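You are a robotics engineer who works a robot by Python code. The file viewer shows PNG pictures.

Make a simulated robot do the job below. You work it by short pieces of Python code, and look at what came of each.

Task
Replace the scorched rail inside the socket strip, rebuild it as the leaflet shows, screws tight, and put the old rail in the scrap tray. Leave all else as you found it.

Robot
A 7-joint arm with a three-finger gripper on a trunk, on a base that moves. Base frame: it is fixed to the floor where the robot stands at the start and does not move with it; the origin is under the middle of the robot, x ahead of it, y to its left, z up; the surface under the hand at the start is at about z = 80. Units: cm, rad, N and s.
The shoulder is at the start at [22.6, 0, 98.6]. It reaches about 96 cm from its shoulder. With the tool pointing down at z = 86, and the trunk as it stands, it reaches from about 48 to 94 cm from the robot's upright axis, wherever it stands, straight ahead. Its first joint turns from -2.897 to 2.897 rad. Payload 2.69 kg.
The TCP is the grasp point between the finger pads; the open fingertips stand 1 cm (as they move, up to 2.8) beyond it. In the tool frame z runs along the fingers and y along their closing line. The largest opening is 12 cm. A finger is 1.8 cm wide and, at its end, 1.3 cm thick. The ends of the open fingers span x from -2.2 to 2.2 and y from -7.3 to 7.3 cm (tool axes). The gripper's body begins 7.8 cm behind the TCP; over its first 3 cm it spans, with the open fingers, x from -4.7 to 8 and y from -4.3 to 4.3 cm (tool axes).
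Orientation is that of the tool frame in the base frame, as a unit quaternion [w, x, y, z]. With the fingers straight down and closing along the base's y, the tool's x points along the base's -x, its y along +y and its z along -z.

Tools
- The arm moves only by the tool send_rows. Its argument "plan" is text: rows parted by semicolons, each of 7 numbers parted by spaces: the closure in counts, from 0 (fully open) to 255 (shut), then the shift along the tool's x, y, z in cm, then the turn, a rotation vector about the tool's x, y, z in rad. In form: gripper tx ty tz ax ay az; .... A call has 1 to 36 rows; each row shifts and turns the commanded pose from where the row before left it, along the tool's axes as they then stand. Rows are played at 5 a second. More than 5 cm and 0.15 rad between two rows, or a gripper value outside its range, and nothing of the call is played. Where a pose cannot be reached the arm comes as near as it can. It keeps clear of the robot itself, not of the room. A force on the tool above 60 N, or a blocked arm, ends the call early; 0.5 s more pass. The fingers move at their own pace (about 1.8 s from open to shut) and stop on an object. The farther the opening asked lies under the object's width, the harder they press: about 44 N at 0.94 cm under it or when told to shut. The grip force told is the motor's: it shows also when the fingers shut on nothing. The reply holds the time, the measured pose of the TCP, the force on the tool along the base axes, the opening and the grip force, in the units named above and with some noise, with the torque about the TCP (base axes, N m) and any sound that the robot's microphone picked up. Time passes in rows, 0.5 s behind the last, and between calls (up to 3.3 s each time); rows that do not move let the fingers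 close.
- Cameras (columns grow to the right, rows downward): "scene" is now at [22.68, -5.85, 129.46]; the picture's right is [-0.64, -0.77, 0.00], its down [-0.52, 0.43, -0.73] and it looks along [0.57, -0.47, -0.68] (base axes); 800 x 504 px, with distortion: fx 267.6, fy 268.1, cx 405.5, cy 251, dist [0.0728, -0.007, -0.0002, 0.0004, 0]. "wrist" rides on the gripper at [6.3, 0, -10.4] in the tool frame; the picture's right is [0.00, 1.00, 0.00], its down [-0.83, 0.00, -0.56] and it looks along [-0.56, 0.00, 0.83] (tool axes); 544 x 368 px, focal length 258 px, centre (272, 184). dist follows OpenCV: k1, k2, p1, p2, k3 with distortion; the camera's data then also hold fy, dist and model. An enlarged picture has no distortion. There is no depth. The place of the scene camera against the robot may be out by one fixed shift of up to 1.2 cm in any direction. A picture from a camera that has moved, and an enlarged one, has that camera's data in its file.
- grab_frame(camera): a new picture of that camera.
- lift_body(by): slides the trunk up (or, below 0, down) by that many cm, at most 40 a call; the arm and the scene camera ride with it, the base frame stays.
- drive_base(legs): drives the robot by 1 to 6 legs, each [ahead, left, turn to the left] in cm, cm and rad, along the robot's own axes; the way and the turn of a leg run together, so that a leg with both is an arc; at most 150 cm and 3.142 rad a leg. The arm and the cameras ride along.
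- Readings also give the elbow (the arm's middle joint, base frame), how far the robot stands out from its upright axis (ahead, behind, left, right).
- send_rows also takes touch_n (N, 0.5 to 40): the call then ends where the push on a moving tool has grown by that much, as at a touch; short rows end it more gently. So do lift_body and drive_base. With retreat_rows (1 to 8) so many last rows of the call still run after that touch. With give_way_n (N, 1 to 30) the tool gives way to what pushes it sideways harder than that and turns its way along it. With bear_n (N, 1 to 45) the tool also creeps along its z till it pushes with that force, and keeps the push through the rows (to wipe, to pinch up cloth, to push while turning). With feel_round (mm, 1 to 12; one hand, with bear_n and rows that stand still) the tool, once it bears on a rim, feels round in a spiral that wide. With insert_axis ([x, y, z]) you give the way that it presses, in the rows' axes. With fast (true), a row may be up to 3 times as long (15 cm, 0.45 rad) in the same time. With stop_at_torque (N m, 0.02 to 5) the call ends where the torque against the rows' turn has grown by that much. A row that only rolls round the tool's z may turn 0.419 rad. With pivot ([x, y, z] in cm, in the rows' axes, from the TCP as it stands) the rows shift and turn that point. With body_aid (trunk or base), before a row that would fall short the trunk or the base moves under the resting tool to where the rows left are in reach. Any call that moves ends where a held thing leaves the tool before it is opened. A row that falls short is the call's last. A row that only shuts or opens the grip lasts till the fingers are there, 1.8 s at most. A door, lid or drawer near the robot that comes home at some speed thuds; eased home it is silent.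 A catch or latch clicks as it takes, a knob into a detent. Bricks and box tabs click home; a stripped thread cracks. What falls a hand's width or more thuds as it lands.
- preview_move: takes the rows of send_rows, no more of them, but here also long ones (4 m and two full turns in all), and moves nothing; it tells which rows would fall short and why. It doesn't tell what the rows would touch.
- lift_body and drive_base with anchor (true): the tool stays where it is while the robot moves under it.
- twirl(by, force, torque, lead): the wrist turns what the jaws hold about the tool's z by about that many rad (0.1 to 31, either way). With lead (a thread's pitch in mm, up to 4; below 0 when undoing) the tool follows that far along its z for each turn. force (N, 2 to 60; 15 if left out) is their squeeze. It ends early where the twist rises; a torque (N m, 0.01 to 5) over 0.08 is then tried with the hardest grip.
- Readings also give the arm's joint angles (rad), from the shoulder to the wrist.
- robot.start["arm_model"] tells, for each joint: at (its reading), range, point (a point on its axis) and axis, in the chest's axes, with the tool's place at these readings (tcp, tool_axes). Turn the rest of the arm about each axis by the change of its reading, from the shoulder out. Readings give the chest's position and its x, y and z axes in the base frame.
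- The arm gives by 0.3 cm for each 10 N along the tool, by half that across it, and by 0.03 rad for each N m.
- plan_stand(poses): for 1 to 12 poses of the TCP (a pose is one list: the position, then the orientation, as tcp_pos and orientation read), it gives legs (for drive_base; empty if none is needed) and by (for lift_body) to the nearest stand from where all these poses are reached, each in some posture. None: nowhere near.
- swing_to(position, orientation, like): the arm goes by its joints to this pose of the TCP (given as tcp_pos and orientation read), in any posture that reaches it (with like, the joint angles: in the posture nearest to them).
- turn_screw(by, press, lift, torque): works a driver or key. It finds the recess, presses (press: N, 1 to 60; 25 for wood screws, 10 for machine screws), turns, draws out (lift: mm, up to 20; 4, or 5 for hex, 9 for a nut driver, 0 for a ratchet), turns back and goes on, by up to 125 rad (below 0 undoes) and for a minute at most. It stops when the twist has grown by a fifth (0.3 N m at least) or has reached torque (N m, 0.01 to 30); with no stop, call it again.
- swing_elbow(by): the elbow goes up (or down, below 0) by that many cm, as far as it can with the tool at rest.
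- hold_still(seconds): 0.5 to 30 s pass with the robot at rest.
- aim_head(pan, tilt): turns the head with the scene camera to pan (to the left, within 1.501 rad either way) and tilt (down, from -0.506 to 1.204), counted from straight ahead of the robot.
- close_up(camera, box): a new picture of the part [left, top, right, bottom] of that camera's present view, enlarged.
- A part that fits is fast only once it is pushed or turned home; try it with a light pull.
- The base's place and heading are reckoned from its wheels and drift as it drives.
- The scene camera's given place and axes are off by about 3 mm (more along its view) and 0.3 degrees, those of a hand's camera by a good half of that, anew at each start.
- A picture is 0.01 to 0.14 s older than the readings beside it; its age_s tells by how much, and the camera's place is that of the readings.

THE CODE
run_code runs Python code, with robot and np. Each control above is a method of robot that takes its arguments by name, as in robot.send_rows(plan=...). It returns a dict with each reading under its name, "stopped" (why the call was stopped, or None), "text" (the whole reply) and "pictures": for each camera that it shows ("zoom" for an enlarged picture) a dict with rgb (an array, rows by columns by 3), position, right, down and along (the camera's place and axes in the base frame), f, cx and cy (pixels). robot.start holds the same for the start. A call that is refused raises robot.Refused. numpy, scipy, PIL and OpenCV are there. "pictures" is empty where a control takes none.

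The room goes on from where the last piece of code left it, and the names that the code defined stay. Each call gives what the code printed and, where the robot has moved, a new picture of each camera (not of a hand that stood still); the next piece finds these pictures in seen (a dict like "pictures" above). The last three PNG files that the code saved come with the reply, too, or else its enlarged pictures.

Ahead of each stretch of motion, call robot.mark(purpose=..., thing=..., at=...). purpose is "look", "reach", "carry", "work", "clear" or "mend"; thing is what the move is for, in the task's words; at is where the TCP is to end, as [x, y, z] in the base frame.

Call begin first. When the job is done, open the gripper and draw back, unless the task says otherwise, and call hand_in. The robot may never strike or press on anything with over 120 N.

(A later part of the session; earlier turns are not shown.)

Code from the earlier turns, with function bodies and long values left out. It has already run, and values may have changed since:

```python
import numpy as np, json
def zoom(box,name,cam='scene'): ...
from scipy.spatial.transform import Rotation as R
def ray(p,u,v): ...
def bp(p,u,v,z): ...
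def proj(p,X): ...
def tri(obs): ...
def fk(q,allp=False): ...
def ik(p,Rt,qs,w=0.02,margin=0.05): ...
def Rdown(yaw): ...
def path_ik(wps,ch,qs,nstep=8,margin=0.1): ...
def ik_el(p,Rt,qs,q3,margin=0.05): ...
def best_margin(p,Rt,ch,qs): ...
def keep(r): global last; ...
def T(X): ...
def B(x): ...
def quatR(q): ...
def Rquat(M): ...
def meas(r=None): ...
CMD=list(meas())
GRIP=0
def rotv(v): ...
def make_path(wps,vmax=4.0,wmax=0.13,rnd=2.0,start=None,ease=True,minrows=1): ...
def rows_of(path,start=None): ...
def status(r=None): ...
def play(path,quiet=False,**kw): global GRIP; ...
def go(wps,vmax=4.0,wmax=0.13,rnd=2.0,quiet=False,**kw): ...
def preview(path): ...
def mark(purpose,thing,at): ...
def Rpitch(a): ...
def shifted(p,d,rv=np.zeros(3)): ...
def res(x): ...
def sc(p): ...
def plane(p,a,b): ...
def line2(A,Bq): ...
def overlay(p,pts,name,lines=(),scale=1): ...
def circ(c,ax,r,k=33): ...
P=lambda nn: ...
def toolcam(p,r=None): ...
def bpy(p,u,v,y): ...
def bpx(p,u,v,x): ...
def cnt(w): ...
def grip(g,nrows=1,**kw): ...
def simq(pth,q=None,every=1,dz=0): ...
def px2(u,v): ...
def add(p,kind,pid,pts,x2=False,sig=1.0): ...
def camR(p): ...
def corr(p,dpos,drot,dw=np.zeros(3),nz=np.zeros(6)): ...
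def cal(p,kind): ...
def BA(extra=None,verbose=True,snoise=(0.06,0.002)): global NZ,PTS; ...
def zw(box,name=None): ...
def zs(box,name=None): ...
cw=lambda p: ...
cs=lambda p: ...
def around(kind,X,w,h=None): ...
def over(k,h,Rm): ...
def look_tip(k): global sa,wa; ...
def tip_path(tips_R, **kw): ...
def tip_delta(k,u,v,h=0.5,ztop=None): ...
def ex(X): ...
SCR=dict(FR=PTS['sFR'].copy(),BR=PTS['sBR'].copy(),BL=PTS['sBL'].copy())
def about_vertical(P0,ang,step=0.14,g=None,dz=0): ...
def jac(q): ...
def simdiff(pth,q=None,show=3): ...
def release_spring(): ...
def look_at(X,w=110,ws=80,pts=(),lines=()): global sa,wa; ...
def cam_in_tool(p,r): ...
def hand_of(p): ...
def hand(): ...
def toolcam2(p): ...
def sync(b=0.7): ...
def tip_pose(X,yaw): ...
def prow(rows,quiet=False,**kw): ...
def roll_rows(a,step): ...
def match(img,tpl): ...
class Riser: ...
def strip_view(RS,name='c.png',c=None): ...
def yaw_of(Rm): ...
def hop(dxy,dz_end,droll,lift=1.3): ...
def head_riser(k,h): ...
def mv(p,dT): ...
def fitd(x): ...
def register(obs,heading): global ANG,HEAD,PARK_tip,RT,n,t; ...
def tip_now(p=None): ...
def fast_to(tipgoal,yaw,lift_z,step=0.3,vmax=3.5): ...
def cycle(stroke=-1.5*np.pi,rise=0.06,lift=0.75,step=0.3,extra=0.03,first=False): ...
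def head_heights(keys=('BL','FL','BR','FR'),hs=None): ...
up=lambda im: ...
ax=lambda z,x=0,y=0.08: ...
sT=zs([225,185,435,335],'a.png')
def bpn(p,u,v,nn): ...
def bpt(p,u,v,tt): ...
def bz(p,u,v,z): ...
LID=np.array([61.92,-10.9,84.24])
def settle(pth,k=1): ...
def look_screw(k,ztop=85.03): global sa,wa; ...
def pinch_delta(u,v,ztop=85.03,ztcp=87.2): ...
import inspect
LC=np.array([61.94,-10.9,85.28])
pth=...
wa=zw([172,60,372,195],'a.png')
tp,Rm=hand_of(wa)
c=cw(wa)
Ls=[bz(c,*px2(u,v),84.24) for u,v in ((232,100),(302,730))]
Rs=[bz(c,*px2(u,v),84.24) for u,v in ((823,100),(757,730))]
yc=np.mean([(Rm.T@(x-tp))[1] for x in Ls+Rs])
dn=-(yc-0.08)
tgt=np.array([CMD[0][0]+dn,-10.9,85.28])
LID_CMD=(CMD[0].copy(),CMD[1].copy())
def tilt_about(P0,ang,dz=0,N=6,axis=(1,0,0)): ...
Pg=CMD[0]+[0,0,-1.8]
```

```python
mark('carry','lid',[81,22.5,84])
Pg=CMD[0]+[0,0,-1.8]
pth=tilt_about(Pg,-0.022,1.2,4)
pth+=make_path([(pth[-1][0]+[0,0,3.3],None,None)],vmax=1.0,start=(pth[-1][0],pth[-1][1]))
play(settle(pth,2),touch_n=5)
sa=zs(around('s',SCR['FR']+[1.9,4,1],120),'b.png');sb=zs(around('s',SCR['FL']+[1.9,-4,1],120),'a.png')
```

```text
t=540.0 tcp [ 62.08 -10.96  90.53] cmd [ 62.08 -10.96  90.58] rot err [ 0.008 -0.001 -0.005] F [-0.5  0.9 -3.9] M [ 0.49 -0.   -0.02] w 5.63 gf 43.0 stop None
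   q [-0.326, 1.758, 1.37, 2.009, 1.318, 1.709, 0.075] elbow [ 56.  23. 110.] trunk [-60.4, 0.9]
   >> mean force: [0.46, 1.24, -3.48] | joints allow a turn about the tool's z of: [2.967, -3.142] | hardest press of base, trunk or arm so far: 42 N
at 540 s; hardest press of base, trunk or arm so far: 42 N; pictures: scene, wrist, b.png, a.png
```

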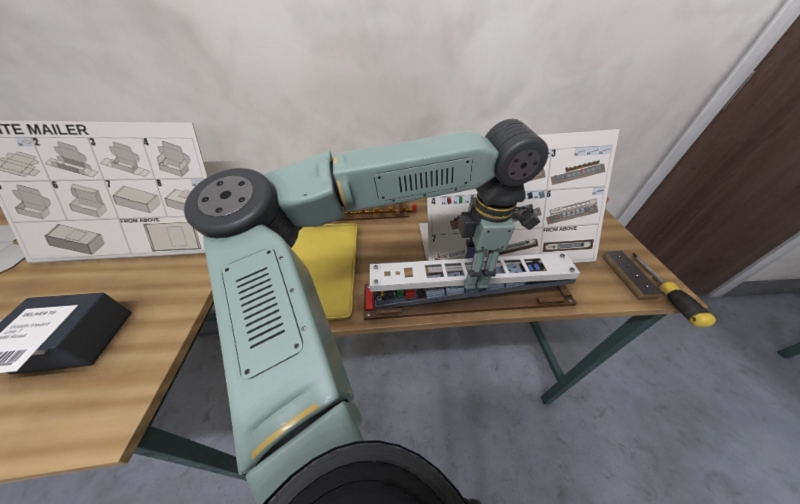

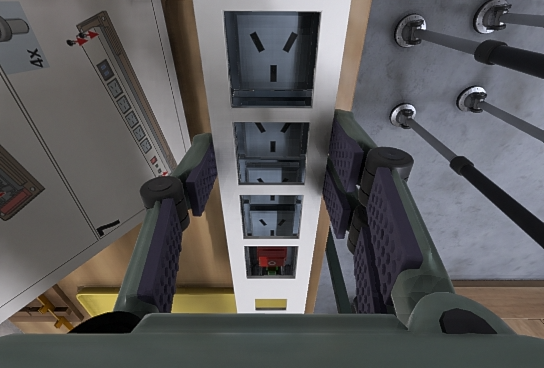

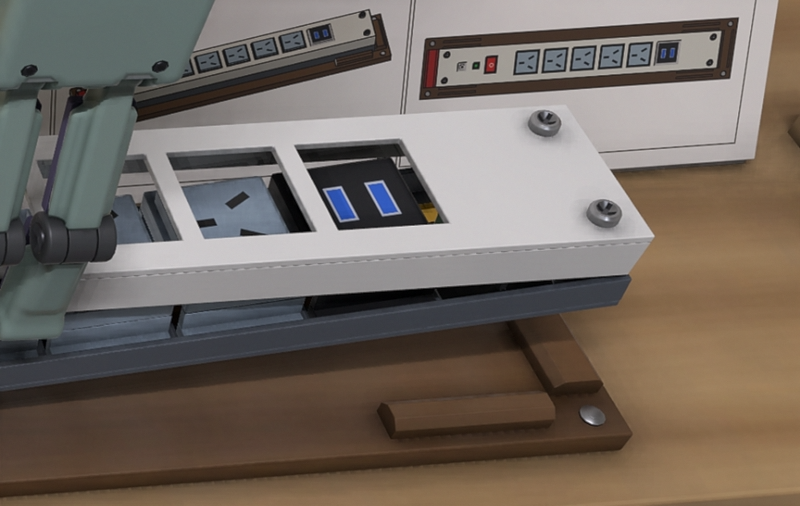

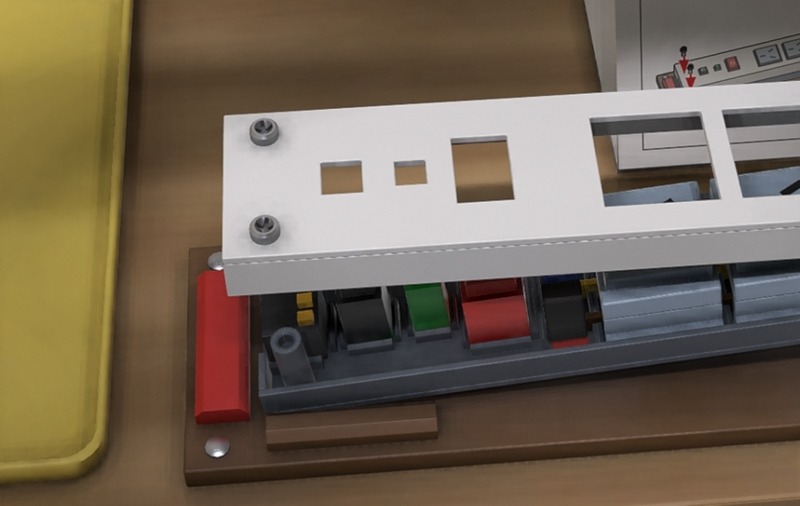

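```python
mark('mend','socket strip base',CMD[0]+[0,0,-4.5])
pth=make_path([(CMD[0]+[0,0,-3.3],None,None)],vmax=0.7)
sv=(CMD[0].copy(),CMD[1].copy())
CMD[0],CMD[1]=pth[-1][0].copy(),pth[-1][1].copy()
p2=tilt_about(CMD[0]+[0,0,-1.8],0.011,-0.6,3)
CMD[0],CMD[1]=sv
play(settle(pth+p2,2),touch_n=6)
sa=zs(around('s',SCR['FR']+[1.9,2,-1],100),'b.png');sb=zs(around('s',SCR['FL']+[1.9,-2,-1],100),'a.png')
```

```text
t=542.6 tcp [ 62.14 -11.    86.72] cmd [ 62.08 -10.98  86.68] rot err [ 0.002  0.003 -0.005] F [ 0.9  1.9 -3.5] M [0.52 0.04 0.02] w 5.63 gf 43.4 stop None
   q [-0.326, 1.716, 1.445, 2.033, 1.386, 1.663, 0.068] elbow [ 57.  24. 108.] trunk [-60.4, 0.9]
   >> mean force: [0.2, 0.65, -3.42] | joints allow a turn about the tool's z of: [2.967, -3.142] | hardest press of base, trunk or arm so far: 42 N
at 543 s; hardest press of base, trunk or arm so far: 42 N; pictures: scene, wrist, b.png, a.png
```

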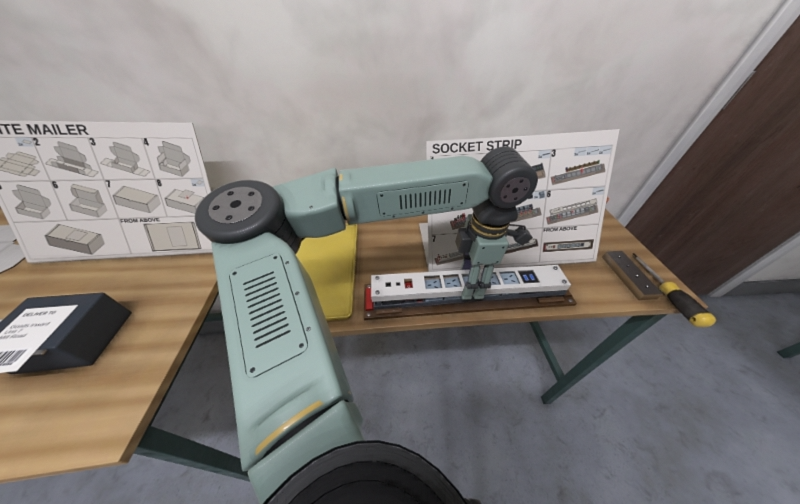

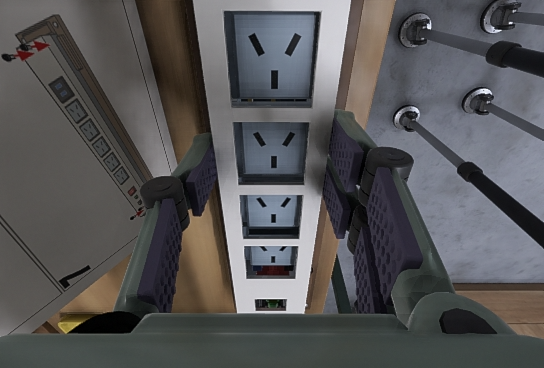

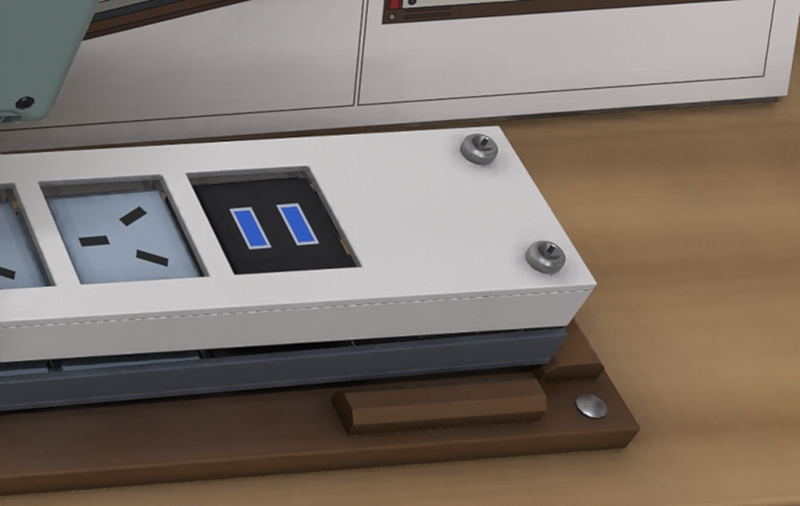

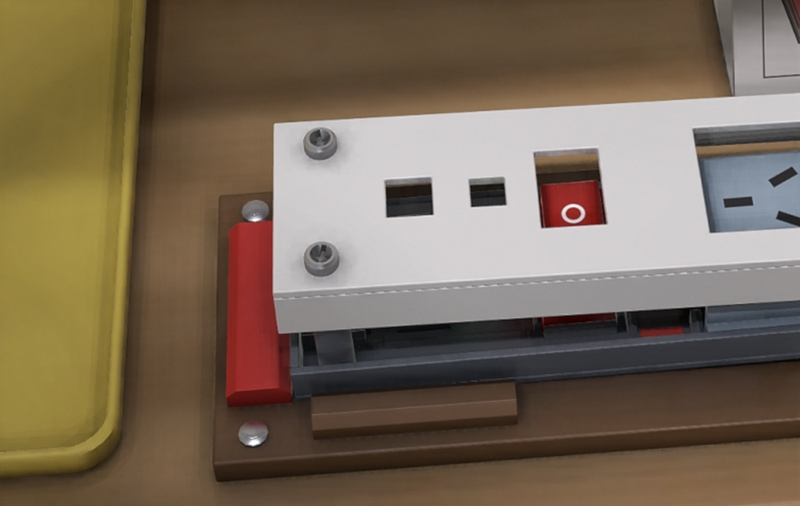

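```python
def z_at(p,u,v,nn): return bpn(cs(p),u,v,nn)
print('FL corner',z_at(sb,273,289,59.1),'BL corner',z_at(sb,274,124,64.7))
print('FR corner',z_at(sa,596,283,59.1),'BR corner',z_at(sa,499,126,64.7))
print(PTS['cBL'],PTS['cBR'],PTS['cFR'])
print('base right corner',z_at(sa,566,327,59.35),' base left corner',z_at(sb,291,367,59.35))
print(R.from_matrix(CMD[1]@Rdown(np.pi/2).T).as_rotvec(),CMD[0],LID_CMD[0])
```

```text
FL corner [59.1   10.191 86.418] BL corner [64.7   10.192 86.146]
FR corner [ 59.1   -31.608  85.594] BR corner [ 64.7   -31.729  85.514]
[64.683 10.063 84.236] [ 64.615 -31.888  84.246] [ 59.064 -31.855  84.224]
base right corner [ 59.35  -31.942  83.247]  base left corner [59.35  10.074 82.413]
[ 0.044  0.    -0.   ] [ 62.082 -10.979  86.677] [ 62.082 -10.9    85.28 ]
at 543 s; hardest press of base, trunk or arm so far: 42 N; pictures: none, as the robot has not moved
```

```python
mark('mend','lid',CMD[0]+[0,0,-1.6])
sv=(CMD[0].copy(),CMD[1].copy())
p1=tilt_about(CMD[0]+[0,0,-1.8],-0.004,-0.8,4)
CMD[0],CMD[1]=p1[-1][0].copy(),p1[-1][1].copy()
p2=tilt_about(CMD[0]+[0,0,-1.8],-0.013,-0.8,6)
CMD[0],CMD[1]=sv
play(settle(p1+p2,2),touch_n=7)
sa=zs(around('s',SCR['FR']+[1.9,2,-1],100),'b.png');sb=zs(around('s',SCR['FL']+[1.9,-2,-1],100),'a.png')
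```

```text
t=544.5 tcp [ 62.21 -10.91  86.2 ] cmd [ 62.21 -10.91  86.2 ] rot err [0. 0. 0.] F [ 1.2 -0.5  0.7] M [ 0.27  0.05 -0.04] w 5.63 gf 43.4 stop stopped in row 7: the force on the tool changed by as much as was asked; the commanded pose now lies on the row's line, as far along as the tool got
   q [-0.332, 1.707, 1.454, 2.039, 1.396, 1.651, 0.068] elbow [ 56.  24. 108.] trunk [-60.0, 1.3]
   >> joints allow a turn about the tool's z of: [2.967, -3.142] | hardest press of base, trunk or arm so far: 42 N | stopped in row 7: the force on the tool changed by as much as was asked; the commanded pose now lies on the row's line, as far along as the tool got
at 544 s; hardest press of base, trunk or arm so far: 42 N; pictures: scene, wrist, b.png, a.png
```

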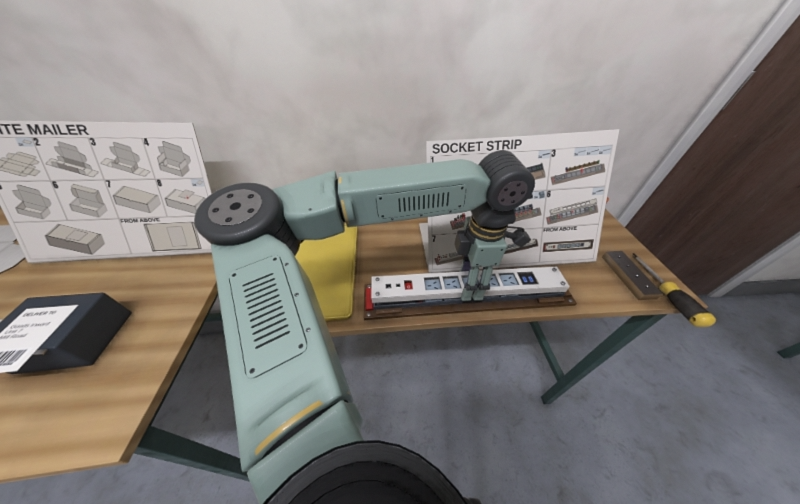

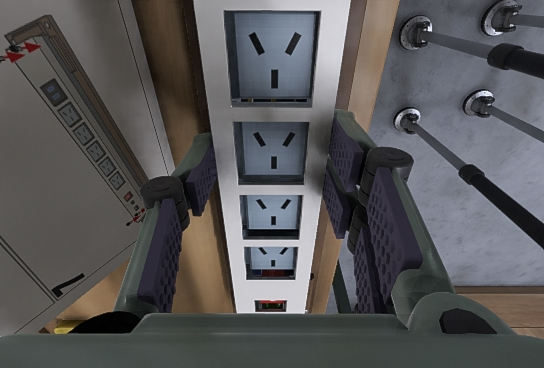

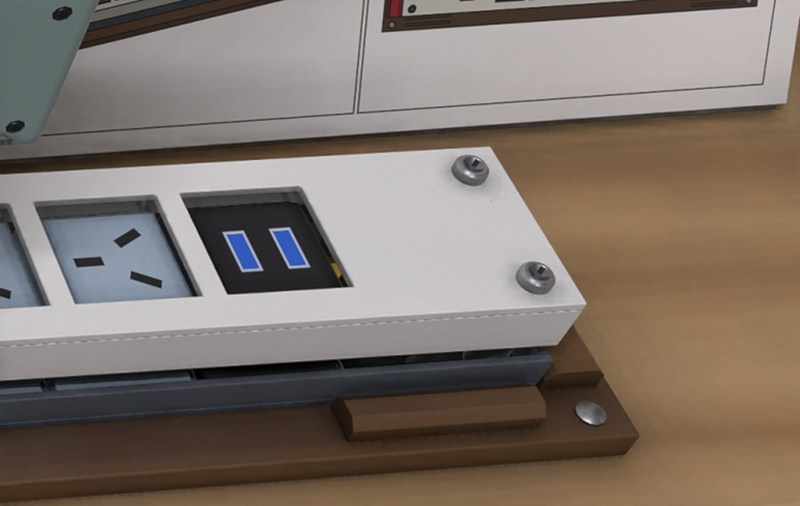

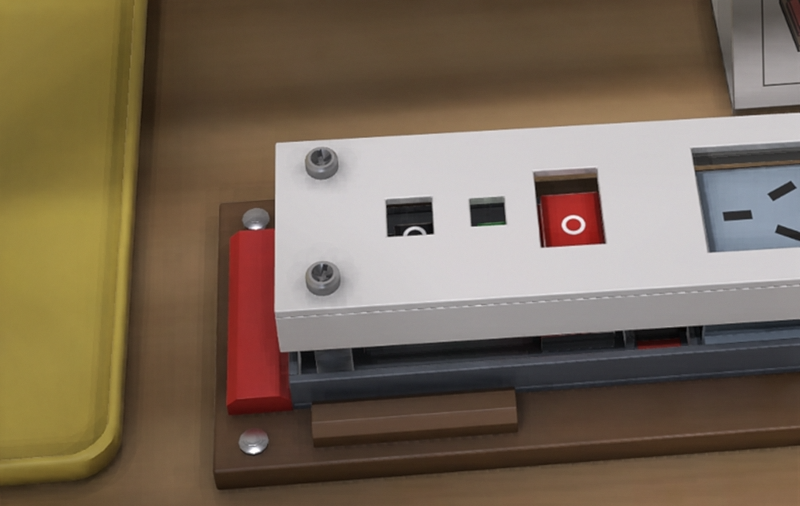

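```python
keep(robot.hold_still(seconds=0.6));status()
sa=zs(around('s',SCR['FR']+[1.9,0,-1],60),'b.png');sb=zs(around('s',SCR['FL']+[1.9,-1,-1],60),'a.png')
def lidbox(h=0):
    a,b,c=PTS['cBL'],PTS['cBR'],PTS['cFR'];d=a+c-b
    return [np.array([a,b,c,d,a])+[0,0,h]]
pts=[PTS['rivBL'],PTS['rivBR'],PTS['rivFR']]
overlay(cs(sa),pts,'b.png',lidbox(0)+lidbox(1.0));overlay(cs(sb),pts,'a.png',lidbox(0)+lidbox(1.0))
print(hand())
```

```text
t=545.1 tcp [ 62.21 -10.91  86.2 ] cmd [ 62.21 -10.91  86.2 ] rot err [0. 0. 0.] F [ 0.  -0.1  0.1] M [ 0.29  0.03 -0.02] w 5.63 gf 43.5 stop None
   q [-0.332, 1.707, 1.454, 2.039, 1.396, 1.651, 0.068] elbow [ 56.  24. 108.] trunk [-60.0, 1.3]
   >> mean force: [-0.31, -0.16, 0.59] | hardest press of base, trunk or arm so far: 42 N
(array([ 62.211, -11.011,  86.2  ]), array([[-0.005, -1.   , -0.002],
       [-0.999,  0.005,  0.037],
       [-0.037,  0.002, -0.999]]))
at 545 s; hardest press of base, trunk or arm so far: 42 N; pictures: scene, wrist, b.png, a.png
```

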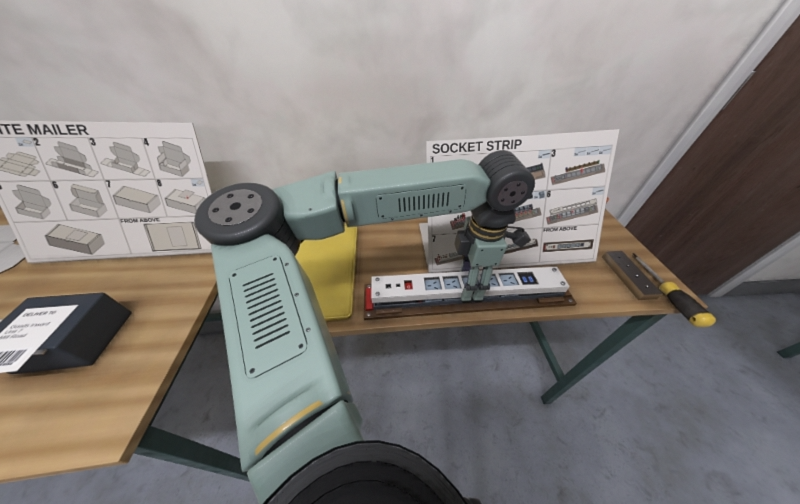

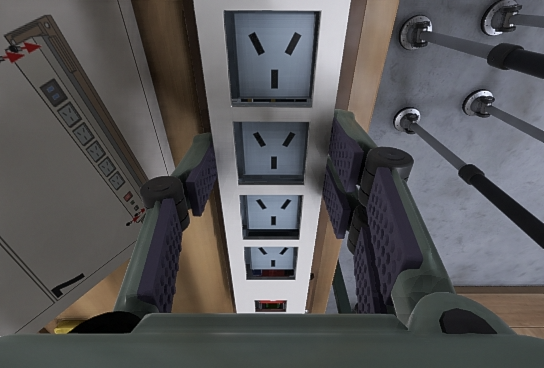

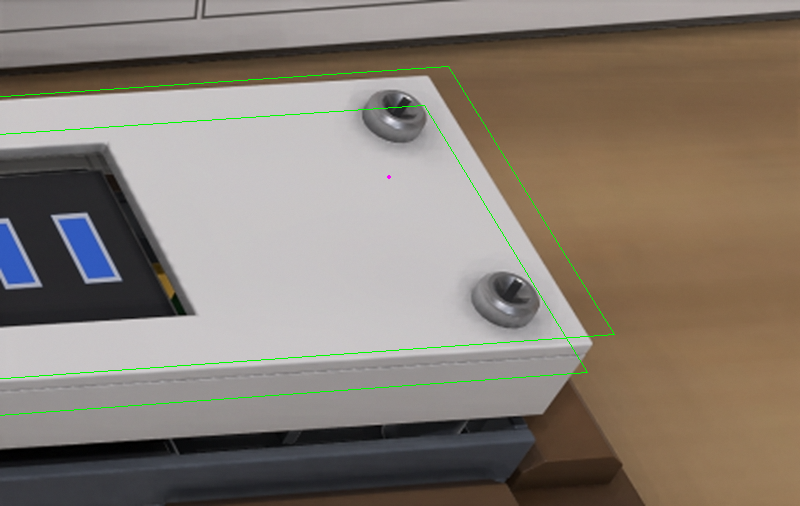

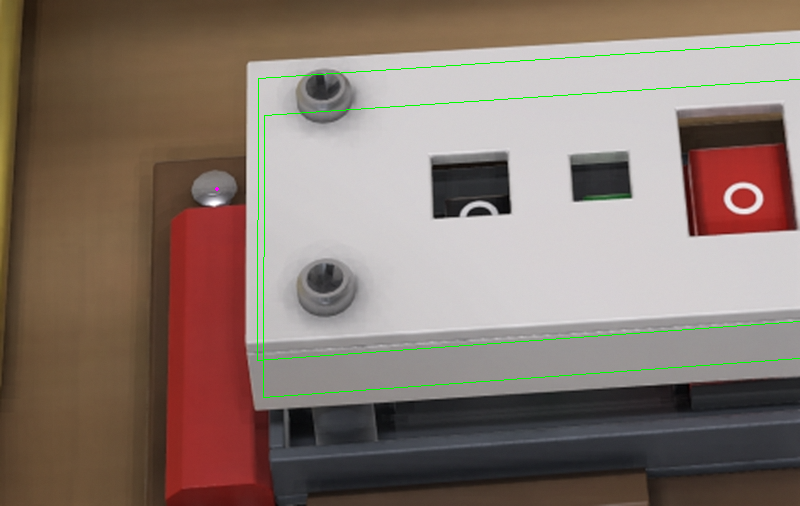

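```python
mark('work','lid',CMD[0]+[0,-0.12,0.45])
p1=tilt_about(CMD[0]+[0,0,-1.0],-0.015,0.45,6)
p1=[(p+np.array([0,-0.13,0])*min(1,(i+1)/2),Rm,g) for i,(p,Rm,g) in enumerate(p1)]
play(settle(p1,3))
sa=zs(around('s',SCR['FR']+[1.9,0,-1],60),'b.png');sb=zs(around('s',SCR['FL']+[1.9,-1,-1],60),'a.png')
overlay(cs(sa),pts,'b.png',lidbox(0)+lidbox(1.5));overlay(cs(sb),pts,'a.png',lidbox(0)+lidbox(1.5))
```

```text
t=546.9 tcp [ 62.27 -10.98  86.62] cmd [ 62.21 -11.02  86.65] rot err [-0.004 -0.004 -0.003] F [-0.7 -0.7  0.3] M [0.32 0.03 0.01] w 5.63 gf 43.7 stop None
   q [-0.34, 1.705, 1.442, 2.046, 1.395, 1.642, 0.07] elbow [ 57.  24. 107.] trunk [-60.0, 1.3]
   >> mean force: [-0.06, -0.34, 0.57] | joints allow a turn about the tool's z of: [2.967, -3.142] | hardest press of base, trunk or arm so far: 42 N
at 547 s; hardest press of base, trunk or arm so far: 42 N; pictures: scene, wrist, b.png, a.png
```

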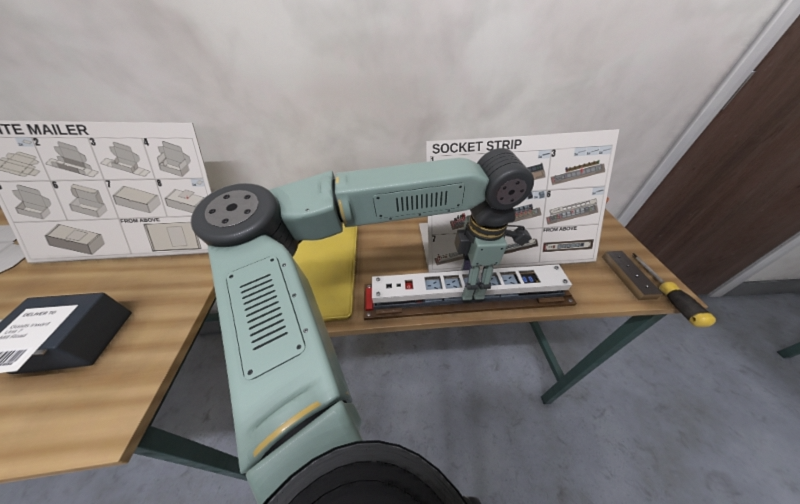

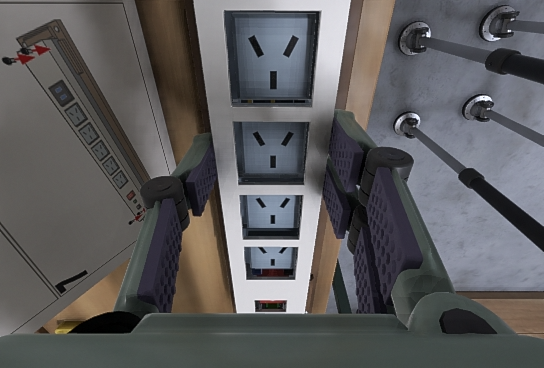

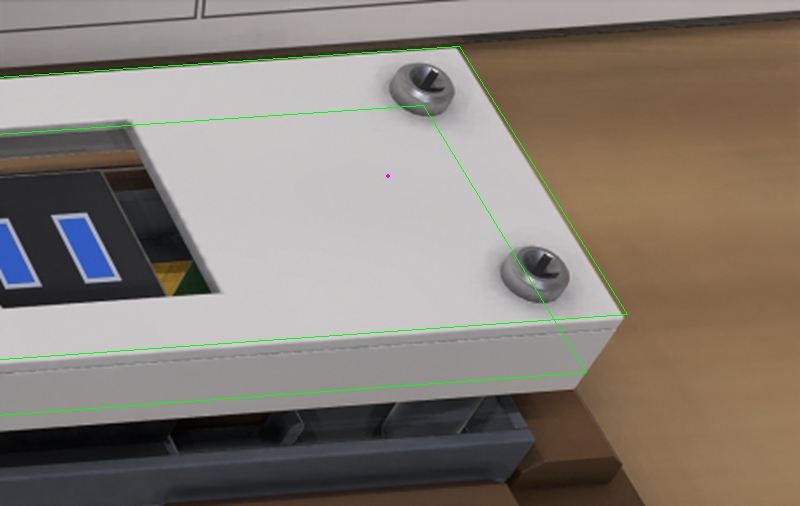

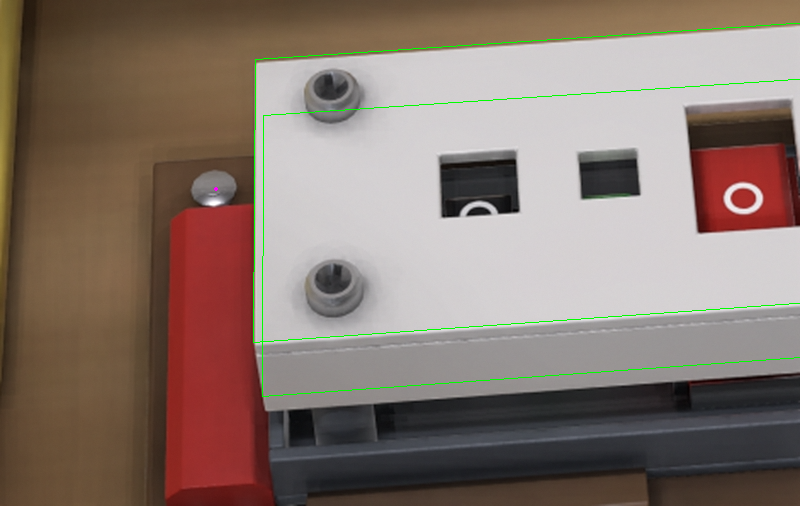

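```python
mark('carry','lid',[81,22.5,84])
play(settle(make_path([(CMD[0]+[0,0,1.0],None,None)],vmax=0.3),3))
sa=zs(around('s',SCR['FR']+[1.9,0,0],70),'b.png');sb=zs(around('s',SCR['FL']+[1.9,-1,0],70),'a.png')
overlay(cs(sa),pts,'b.png',lidbox(0)+lidbox(2.5));overlay(cs(sb),pts,'a.png',lidbox(0)+lidbox(2.5))
```

```text
t=548.6 tcp [ 62.17 -10.98  87.6 ] cmd [ 62.21 -11.02  87.65] rot err [-0.015 -0.002 -0.003] F [-0.1 -0.  -0.9] M [-0.01  0.03  0.01] w 5.63 gf 43.1 stop None
   q [-0.346, 1.714, 1.421, 2.044, 1.379, 1.648, 0.073] elbow [ 56.  24. 108.] trunk [-60.0, 1.3]
   >> mean force: [-0.24, 0.11, -1.08] | joints allow a turn about the tool's z of: [2.967, -3.142] | hardest press of base, trunk or arm so far: 42 N
at 549 s; hardest press of base, trunk or arm so far: 42 N; pictures: scene, wrist, b.png, a.png
```

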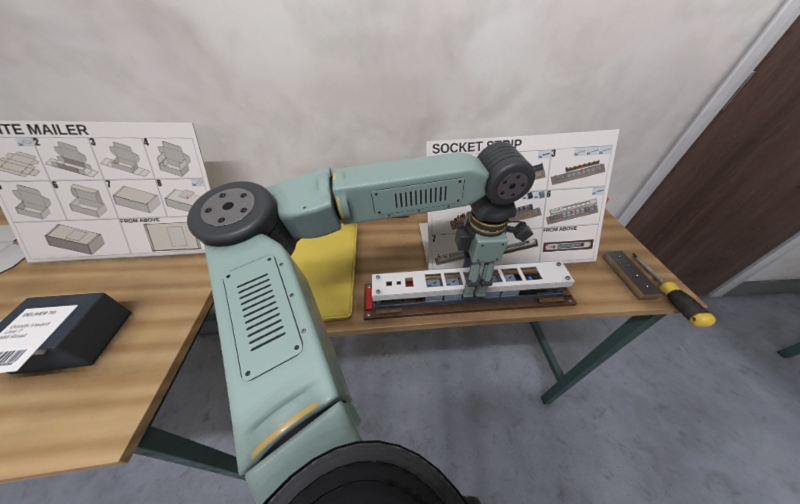

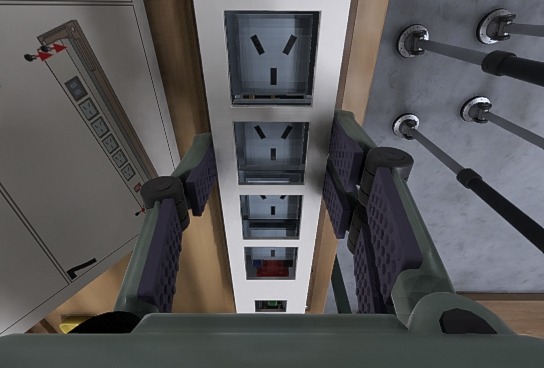

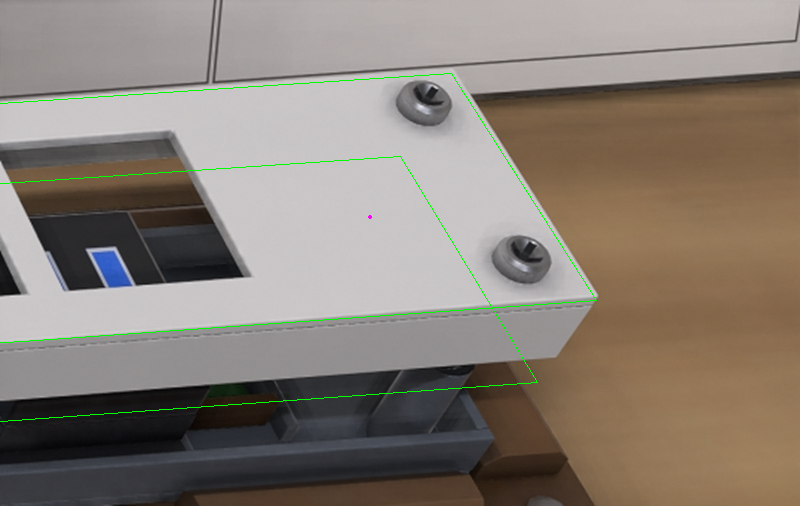

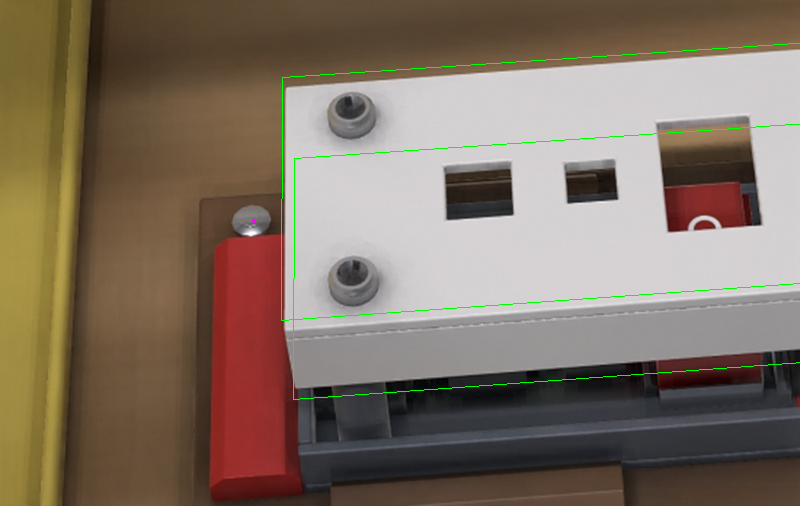

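```python
S=robot.grab_frame(camera='scene')['pictures']['scene'];c=cs(S)
print('other table',bz(c,133,461,80),bz(c,260,203,80))
print('leaflet foot',bz(cs(sT),695,132,80.1),bz(cs(sT),727,298,80.1))
print('tray',[bz(cs(sT),u,v,81).round(1) for u,v in ((218,148),(483,133),(466,448),(106,470))])
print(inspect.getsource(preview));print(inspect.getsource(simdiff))
Rl=rotv([0.009,0,0])@CMD[1]
LIDP=np.array([81,23.5,83.9])
wps=[(CMD[0]+[0,0,3.5],Rl,None),(np.array([62.5,12,92]),Rl,None),(np.array([66,23.0,91]),Rl,None),(np.r_[LIDP[:2],88],Rl,None),(np.r_[LIDP[:2],85.2],Rl,None)]
pth=make_path(wps,vmax=3.5,rnd=3)
print(len(pth));preview(pth)
simdiff(pth,True)
```

```text
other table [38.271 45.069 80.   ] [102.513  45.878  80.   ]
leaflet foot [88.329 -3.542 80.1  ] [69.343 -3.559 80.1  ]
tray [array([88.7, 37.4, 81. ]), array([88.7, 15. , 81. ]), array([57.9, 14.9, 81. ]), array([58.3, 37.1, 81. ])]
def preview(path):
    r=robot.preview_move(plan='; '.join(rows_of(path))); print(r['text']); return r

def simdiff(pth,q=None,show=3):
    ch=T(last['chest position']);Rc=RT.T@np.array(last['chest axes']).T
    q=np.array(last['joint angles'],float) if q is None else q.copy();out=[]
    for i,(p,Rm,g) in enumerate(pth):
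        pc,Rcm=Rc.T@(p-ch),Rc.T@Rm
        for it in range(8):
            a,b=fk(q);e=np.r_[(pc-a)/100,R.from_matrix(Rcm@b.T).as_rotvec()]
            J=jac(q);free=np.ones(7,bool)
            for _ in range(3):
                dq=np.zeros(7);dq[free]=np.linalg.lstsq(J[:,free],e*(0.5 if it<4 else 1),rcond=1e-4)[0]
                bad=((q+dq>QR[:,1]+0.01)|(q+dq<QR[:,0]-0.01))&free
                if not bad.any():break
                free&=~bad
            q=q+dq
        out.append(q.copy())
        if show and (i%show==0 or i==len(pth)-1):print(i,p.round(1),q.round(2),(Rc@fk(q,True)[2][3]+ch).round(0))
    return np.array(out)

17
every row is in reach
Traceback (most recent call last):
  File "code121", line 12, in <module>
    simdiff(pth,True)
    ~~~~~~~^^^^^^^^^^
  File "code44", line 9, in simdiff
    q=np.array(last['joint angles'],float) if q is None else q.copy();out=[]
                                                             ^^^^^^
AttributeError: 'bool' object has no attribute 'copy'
at 549 s; hardest press of base, trunk or arm so far: 42 N; pictures: scene, wrist
```

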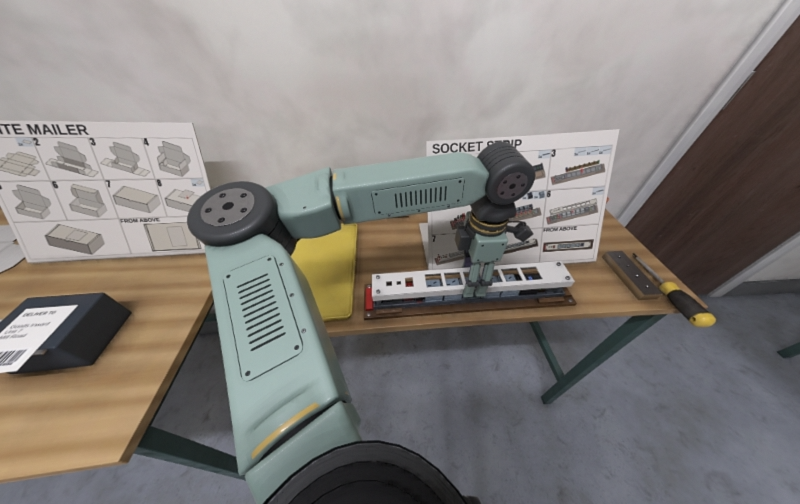

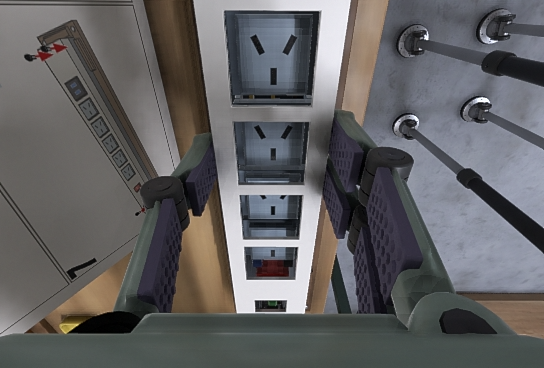

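```python
LIDP=np.array([81,22.3,83.9])
wps=[(CMD[0]+[0,0,3.5],Rl,None),(np.array([62.5,11,92]),Rl,None),(np.array([66,22.0,91]),Rl,None),(np.r_[LIDP[:2],88],Rl,None),(np.r_[LIDP[:2],85.2],Rl,None)]
pth=make_path(wps,vmax=3.5,rnd=3)
qs=simdiff(pth,show=2)
print('other leaflet',bz(c,228,252,80),bz(c,30,264,80), bpt(c,195,125,48.5))
```

```text
0 [ 62.2 -10.9  89.2] [-0.34  1.74  1.39  2.02  1.34  1.68  0.08] [ 56.  24. 109.]
2 [62.3 -5.7 91.4] [-0.48  1.75  1.32  2.07  1.3   1.73  0.16] [ 54.  28. 109.]
4 [62.4  1.1 91.6] [-0.67  1.72  1.28  2.13  1.3   1.76  0.28] [ 49.  34. 108.]
6 [62.5  8.  91.9] [-0.84  1.68  1.25  2.15  1.31  1.8   0.44] [ 45.  38. 107.]
8 [63.7 14.7 91.7] [-0.98  1.65  1.25  2.1   1.36  1.83  0.63] [ 41.  40. 106.]
10 [66.1 21.1 91. ] [-1.05  1.62  1.27  1.99  1.43  1.85  0.83] [ 38.  42. 105.]
12 [72.6 22.1 89.7] [-0.93  1.62  1.33  1.76  1.5   1.82  0.94] [ 42.  40. 105.]
14 [79.3 22.3 88.2] [-0.77  1.62  1.38  1.51  1.56  1.78  1.05] [ 47.  36. 105.]
16 [81.  22.3 85.2] [-0.74  1.59  1.42  1.45  1.6   1.74  1.08] [ 48.  36. 103.]
other leaflet [81.008 47.895 80.   ] [80.774 90.062 80.   ] [ 96.982  48.5   105.563]
at 549 s; hardest press of base, trunk or arm so far: 42 N; pictures: none, as the robot has not moved
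```

```python
mark('carry','lid',LIDP)
play(settle(pth))
S=robot.grab_frame(camera='scene')['pictures']['scene']
sa=zs([340,230,600,394],'b.png')
wa=zw([122,0,422,203],'a.png')
print(hand())
```

```text
t=552.7 tcp [80.72 22.35 85.19] cmd [81.  22.3 85.2] rot err [-0.001 -0.     0.004] F [ 0.2 -0.6 -1.2] M [-0.03 -0.03  0.  ] w 5.63 gf 43.8 stop None
   q [-0.75, 1.665, 1.518, 1.461, 1.51, 1.648, 1.072] elbow [ 48.  36. 106.] trunk [-60.0, 1.3]
   >> joints allow a turn about the tool's z of: [1.92, -4.014] | hardest press of base, trunk or arm so far: 42 N
(array([80.614, 22.195, 85.134]), array([[-0.003, -1.   ,  0.002],
       [-0.999,  0.003,  0.032],
       [-0.032, -0.002, -0.999]]))
at 553 s; hardest press of base, trunk or arm so far: 42 N; pictures: scene, wrist, b.png, a.png
```

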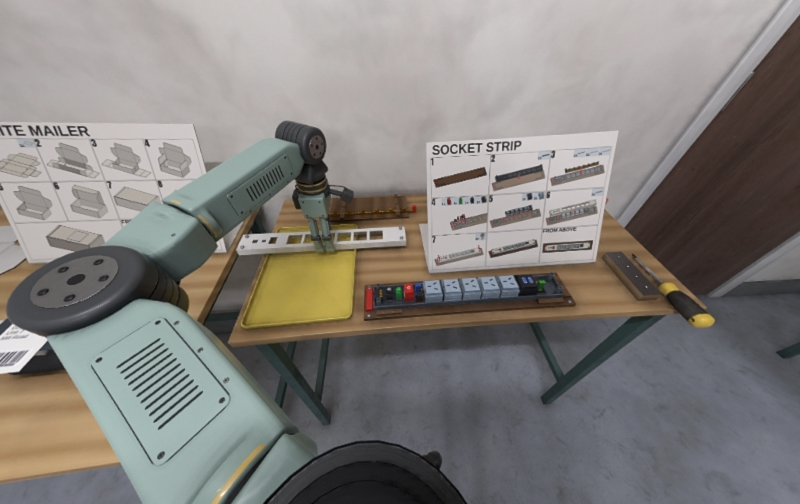

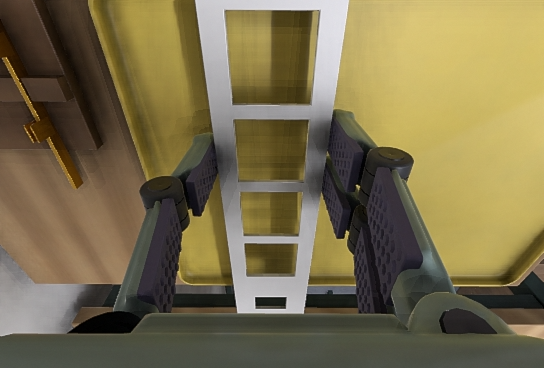

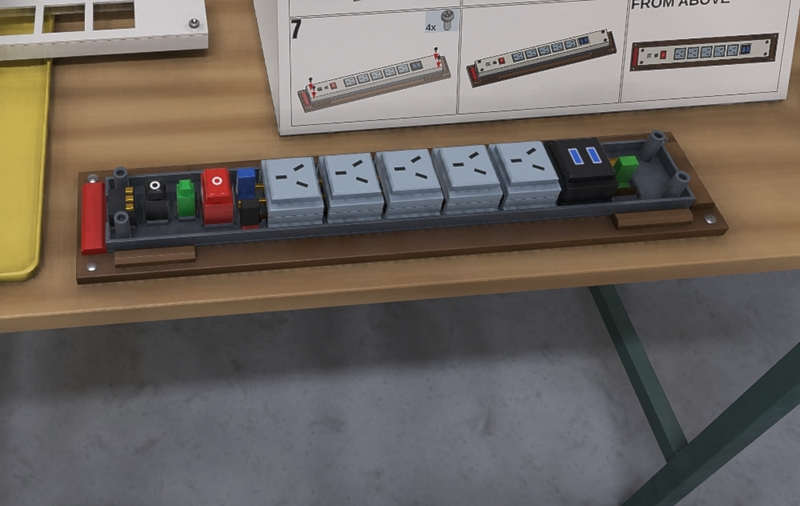

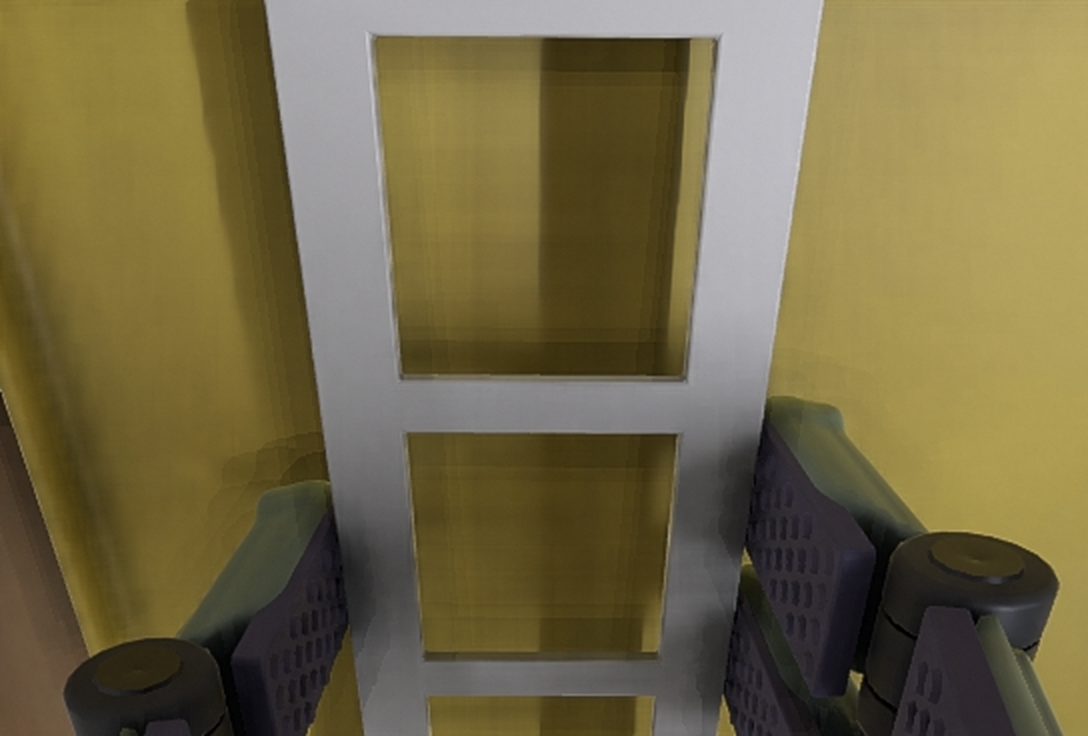

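```python
W_lidheld=robot.grab_frame(camera='wrist')['pictures']['wrist']
play(settle(make_path([(CMD[0]+[0,0,-1.55],None,None)],vmax=0.35),1),touch_n=3.5)
print(hand())
sM1=zs([365,265,455,322],'a.png');sM2=zs([430,262,520,319],'b.png');sM3=zs([495,258,585,315],'c.png')
```

```text
t=554.2 tcp [80.79 22.38 84.38] cmd [80.79 22.38 84.38] rot err [0. 0. 0.] F [ 1.3 -0.   1.1] M [-0.2   0.06 -0.01] w 5.63 gf 43.8 stop stopped in row 5: the force on the tool changed by as much as was asked; the commanded pose now lies on the row's line, as far along as the tool got
   q [-0.749, 1.655, 1.527, 1.456, 1.517, 1.637, 1.075] elbow [ 48.  36. 106.] trunk [-60.3, 1.0]
   >> joints allow a turn about the tool's z of: [1.92, -4.014] | hardest press of base, trunk or arm so far: 42 N | stopped in row 5: the force on the tool changed by as much as was asked; the commanded pose now lies on the row's line, as far along as the tool got
(array([80.809, 22.192, 84.272]), array([[-0.002, -1.   ,  0.   ],
       [-1.   ,  0.002,  0.027],
       [-0.027, -0.   , -1.   ]]))
at 554 s; hardest press of base, trunk or arm so far: 42 N; pictures: scene, wrist, a.png, b.png, c.png
```

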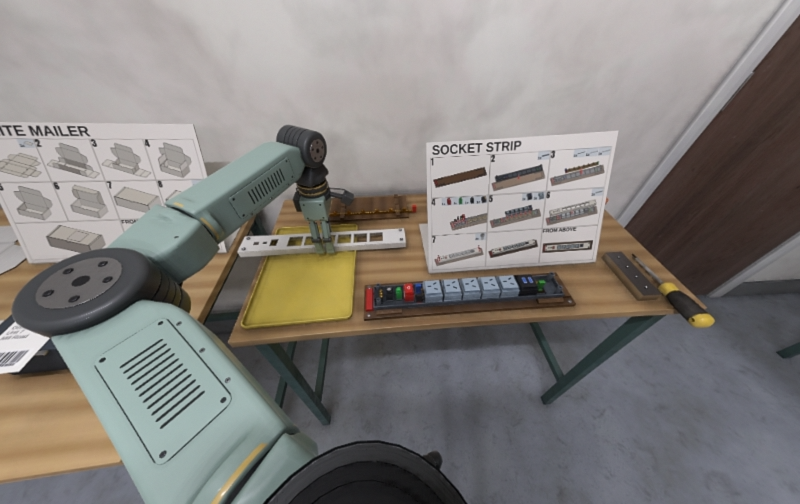

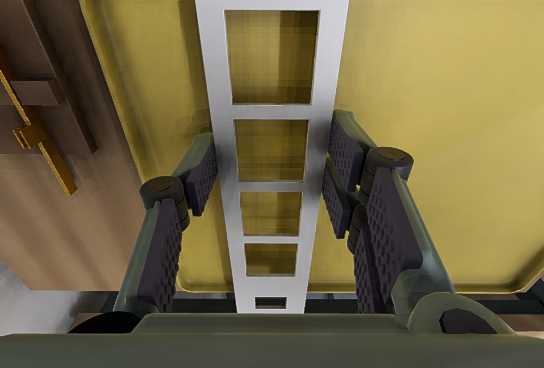

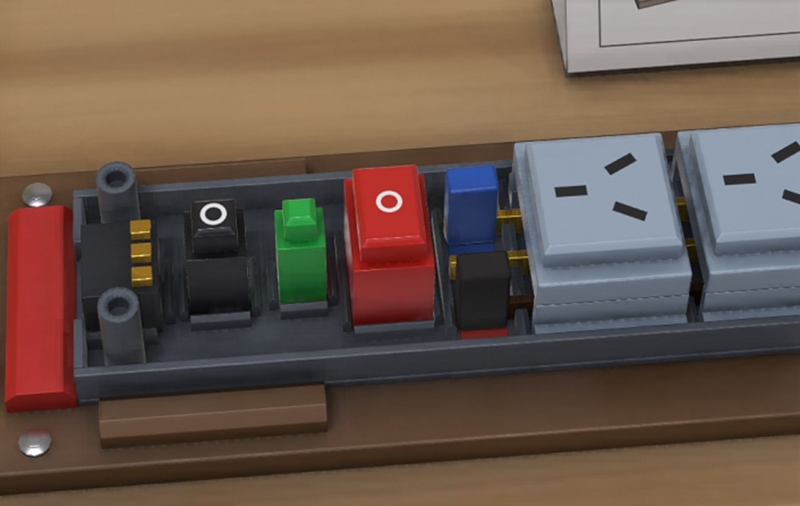

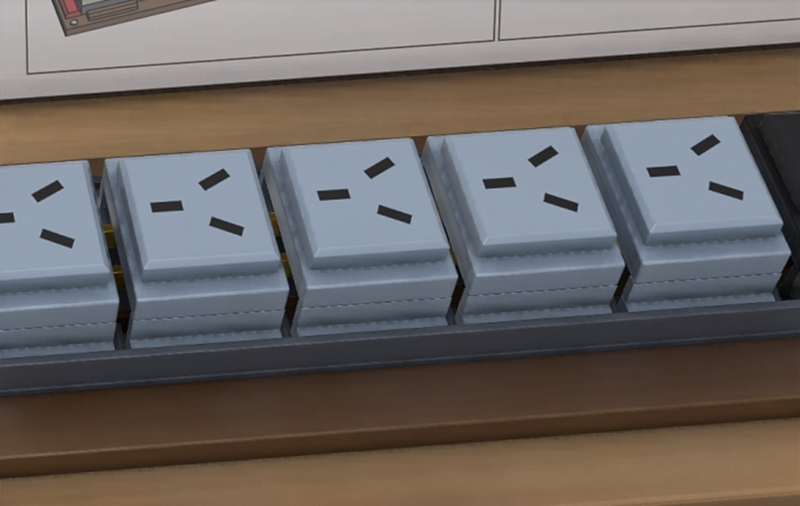

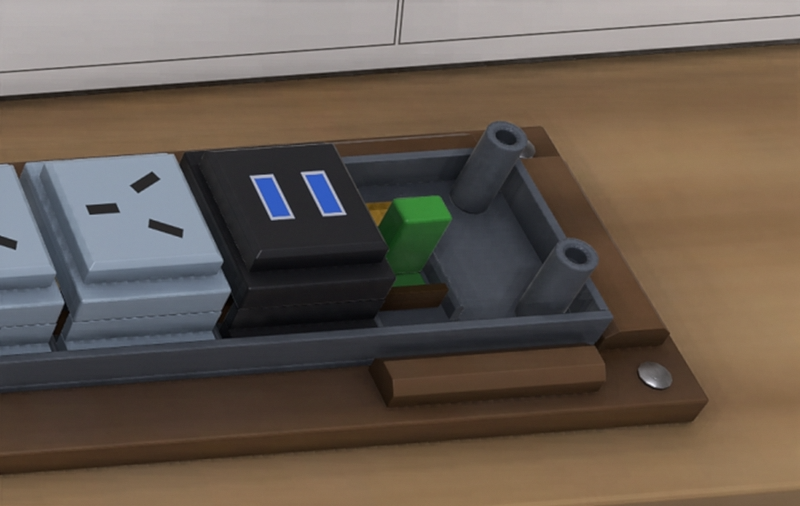

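```python
CMD[0],CMD[1]=hand()
pth=tilt_about(np.array([CMD[0][0],15.0,81.35]),-0.012,-0.02,2)
play(settle(pth,1))
LID_SET=(hand(),CMD[0].copy(),CMD[1].copy());print(LID_SET[0])
mark('clear','lid',CMD[0]+[0,0,3])
grip(cnt(7.0),1)
c=cs(sM1)
for z in (84.4,84.5,84.6):
    print(z,[bz(c,u,v,z)[:2].round(2) for u,v in ((525,141),(661,134),(680,245),(542,254))])
for z in (83.8,84.0):
    print('sh',z,[bz(c,u,v,z)[:2].round(2) for u,v in ((513,144),(531,283),(691,272))])
c=cs(sM3)
for z in (83.9,84.0):print('posts',z,bz(c,506,134,z),bz(c,577,255,z),bz(cs(sM1),116,177,z),bz(cs(sM1),118,304,z))
print(SCR)
```

```text
t=554.8 tcp [80.79 22.38 84.36] cmd [80.81 22.23 84.17] rot err [0.013 0.006 0.002] F [-0.3  0.4  3. ] M [-0.1   0.09  0.  ] w 5.63 gf 43.7 stop None
   q [-0.747, 1.655, 1.527, 1.454, 1.515, 1.639, 1.075] elbow [ 48.  36. 106.] trunk [-60.3, 1.0]
   >> joints allow a turn about the tool's z of: [1.92, -4.014] | hardest press of base, trunk or arm so far: 42 N
(array([80.718, 22.191, 84.351]), array([[-0.001, -1.   , -0.003],
       [-1.   ,  0.001,  0.027],
       [-0.027,  0.003, -1.   ]]))
t=555.6 tcp [80.92 22.34 84.29] cmd [80.81 22.23 84.17] rot err [ 0.002  0.004 -0.001] F [-0.1 -0.6 -0.8] M [-0.    0.01  0.  ] w 7.01 gf 0.0 stop None
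   q [-0.75, 1.651, 1.525, 1.45, 1.511, 1.637, 1.08] elbow [ 48.  36. 105.] trunk [-60.3, 1.0]
   >> mean force: [0.09, -0.04, 1.0] | joints allow a turn about the tool's z of: [1.92, -4.014] | hardest press of base, trunk or arm so far: 42 N
84.4 [array([63.72, -1.36]), array([63.64, -4.82]), array([60.25, -4.68]), array([60.28, -1.31])]
84.5 [array([63.65, -1.35]), array([63.57, -4.79]), array([60.18, -4.66]), array([60.21, -1.29])]
84.6 [array([63.57, -1.33]), array([63.49, -4.77]), array([60.11, -4.63]), array([60.14, -1.28])]
sh 83.8 [array([64.11, -1.14]), array([59.88, -1.01]), array([59.85, -4.94])]
sh 84.0 [array([63.96, -1.11]), array([59.74, -0.98]), array([59.72, -4.89])]
posts 83.9 [ 63.89  -30.701  83.9  ] [ 59.995 -30.678  83.9  ] [63.875  8.947 83.9  ] [60.077  8.963 83.9  ]
posts 84.0 [ 63.814 -30.625  84.   ] [ 59.927 -30.602  84.   ] [63.799  8.941 84.   ] [60.009  8.957 84.   ]
{'FR': array([ 60.052, -30.685,  84.641]), 'BR': array([ 63.845, -30.703,  84.645]), 'BL': array([63.776,  8.841, 84.643]), 'FL': array([59.983,  8.858, 84.64 ])}
at 556 s; hardest press of base, trunk or arm so far: 42 N; pictures: scene, wrist
```

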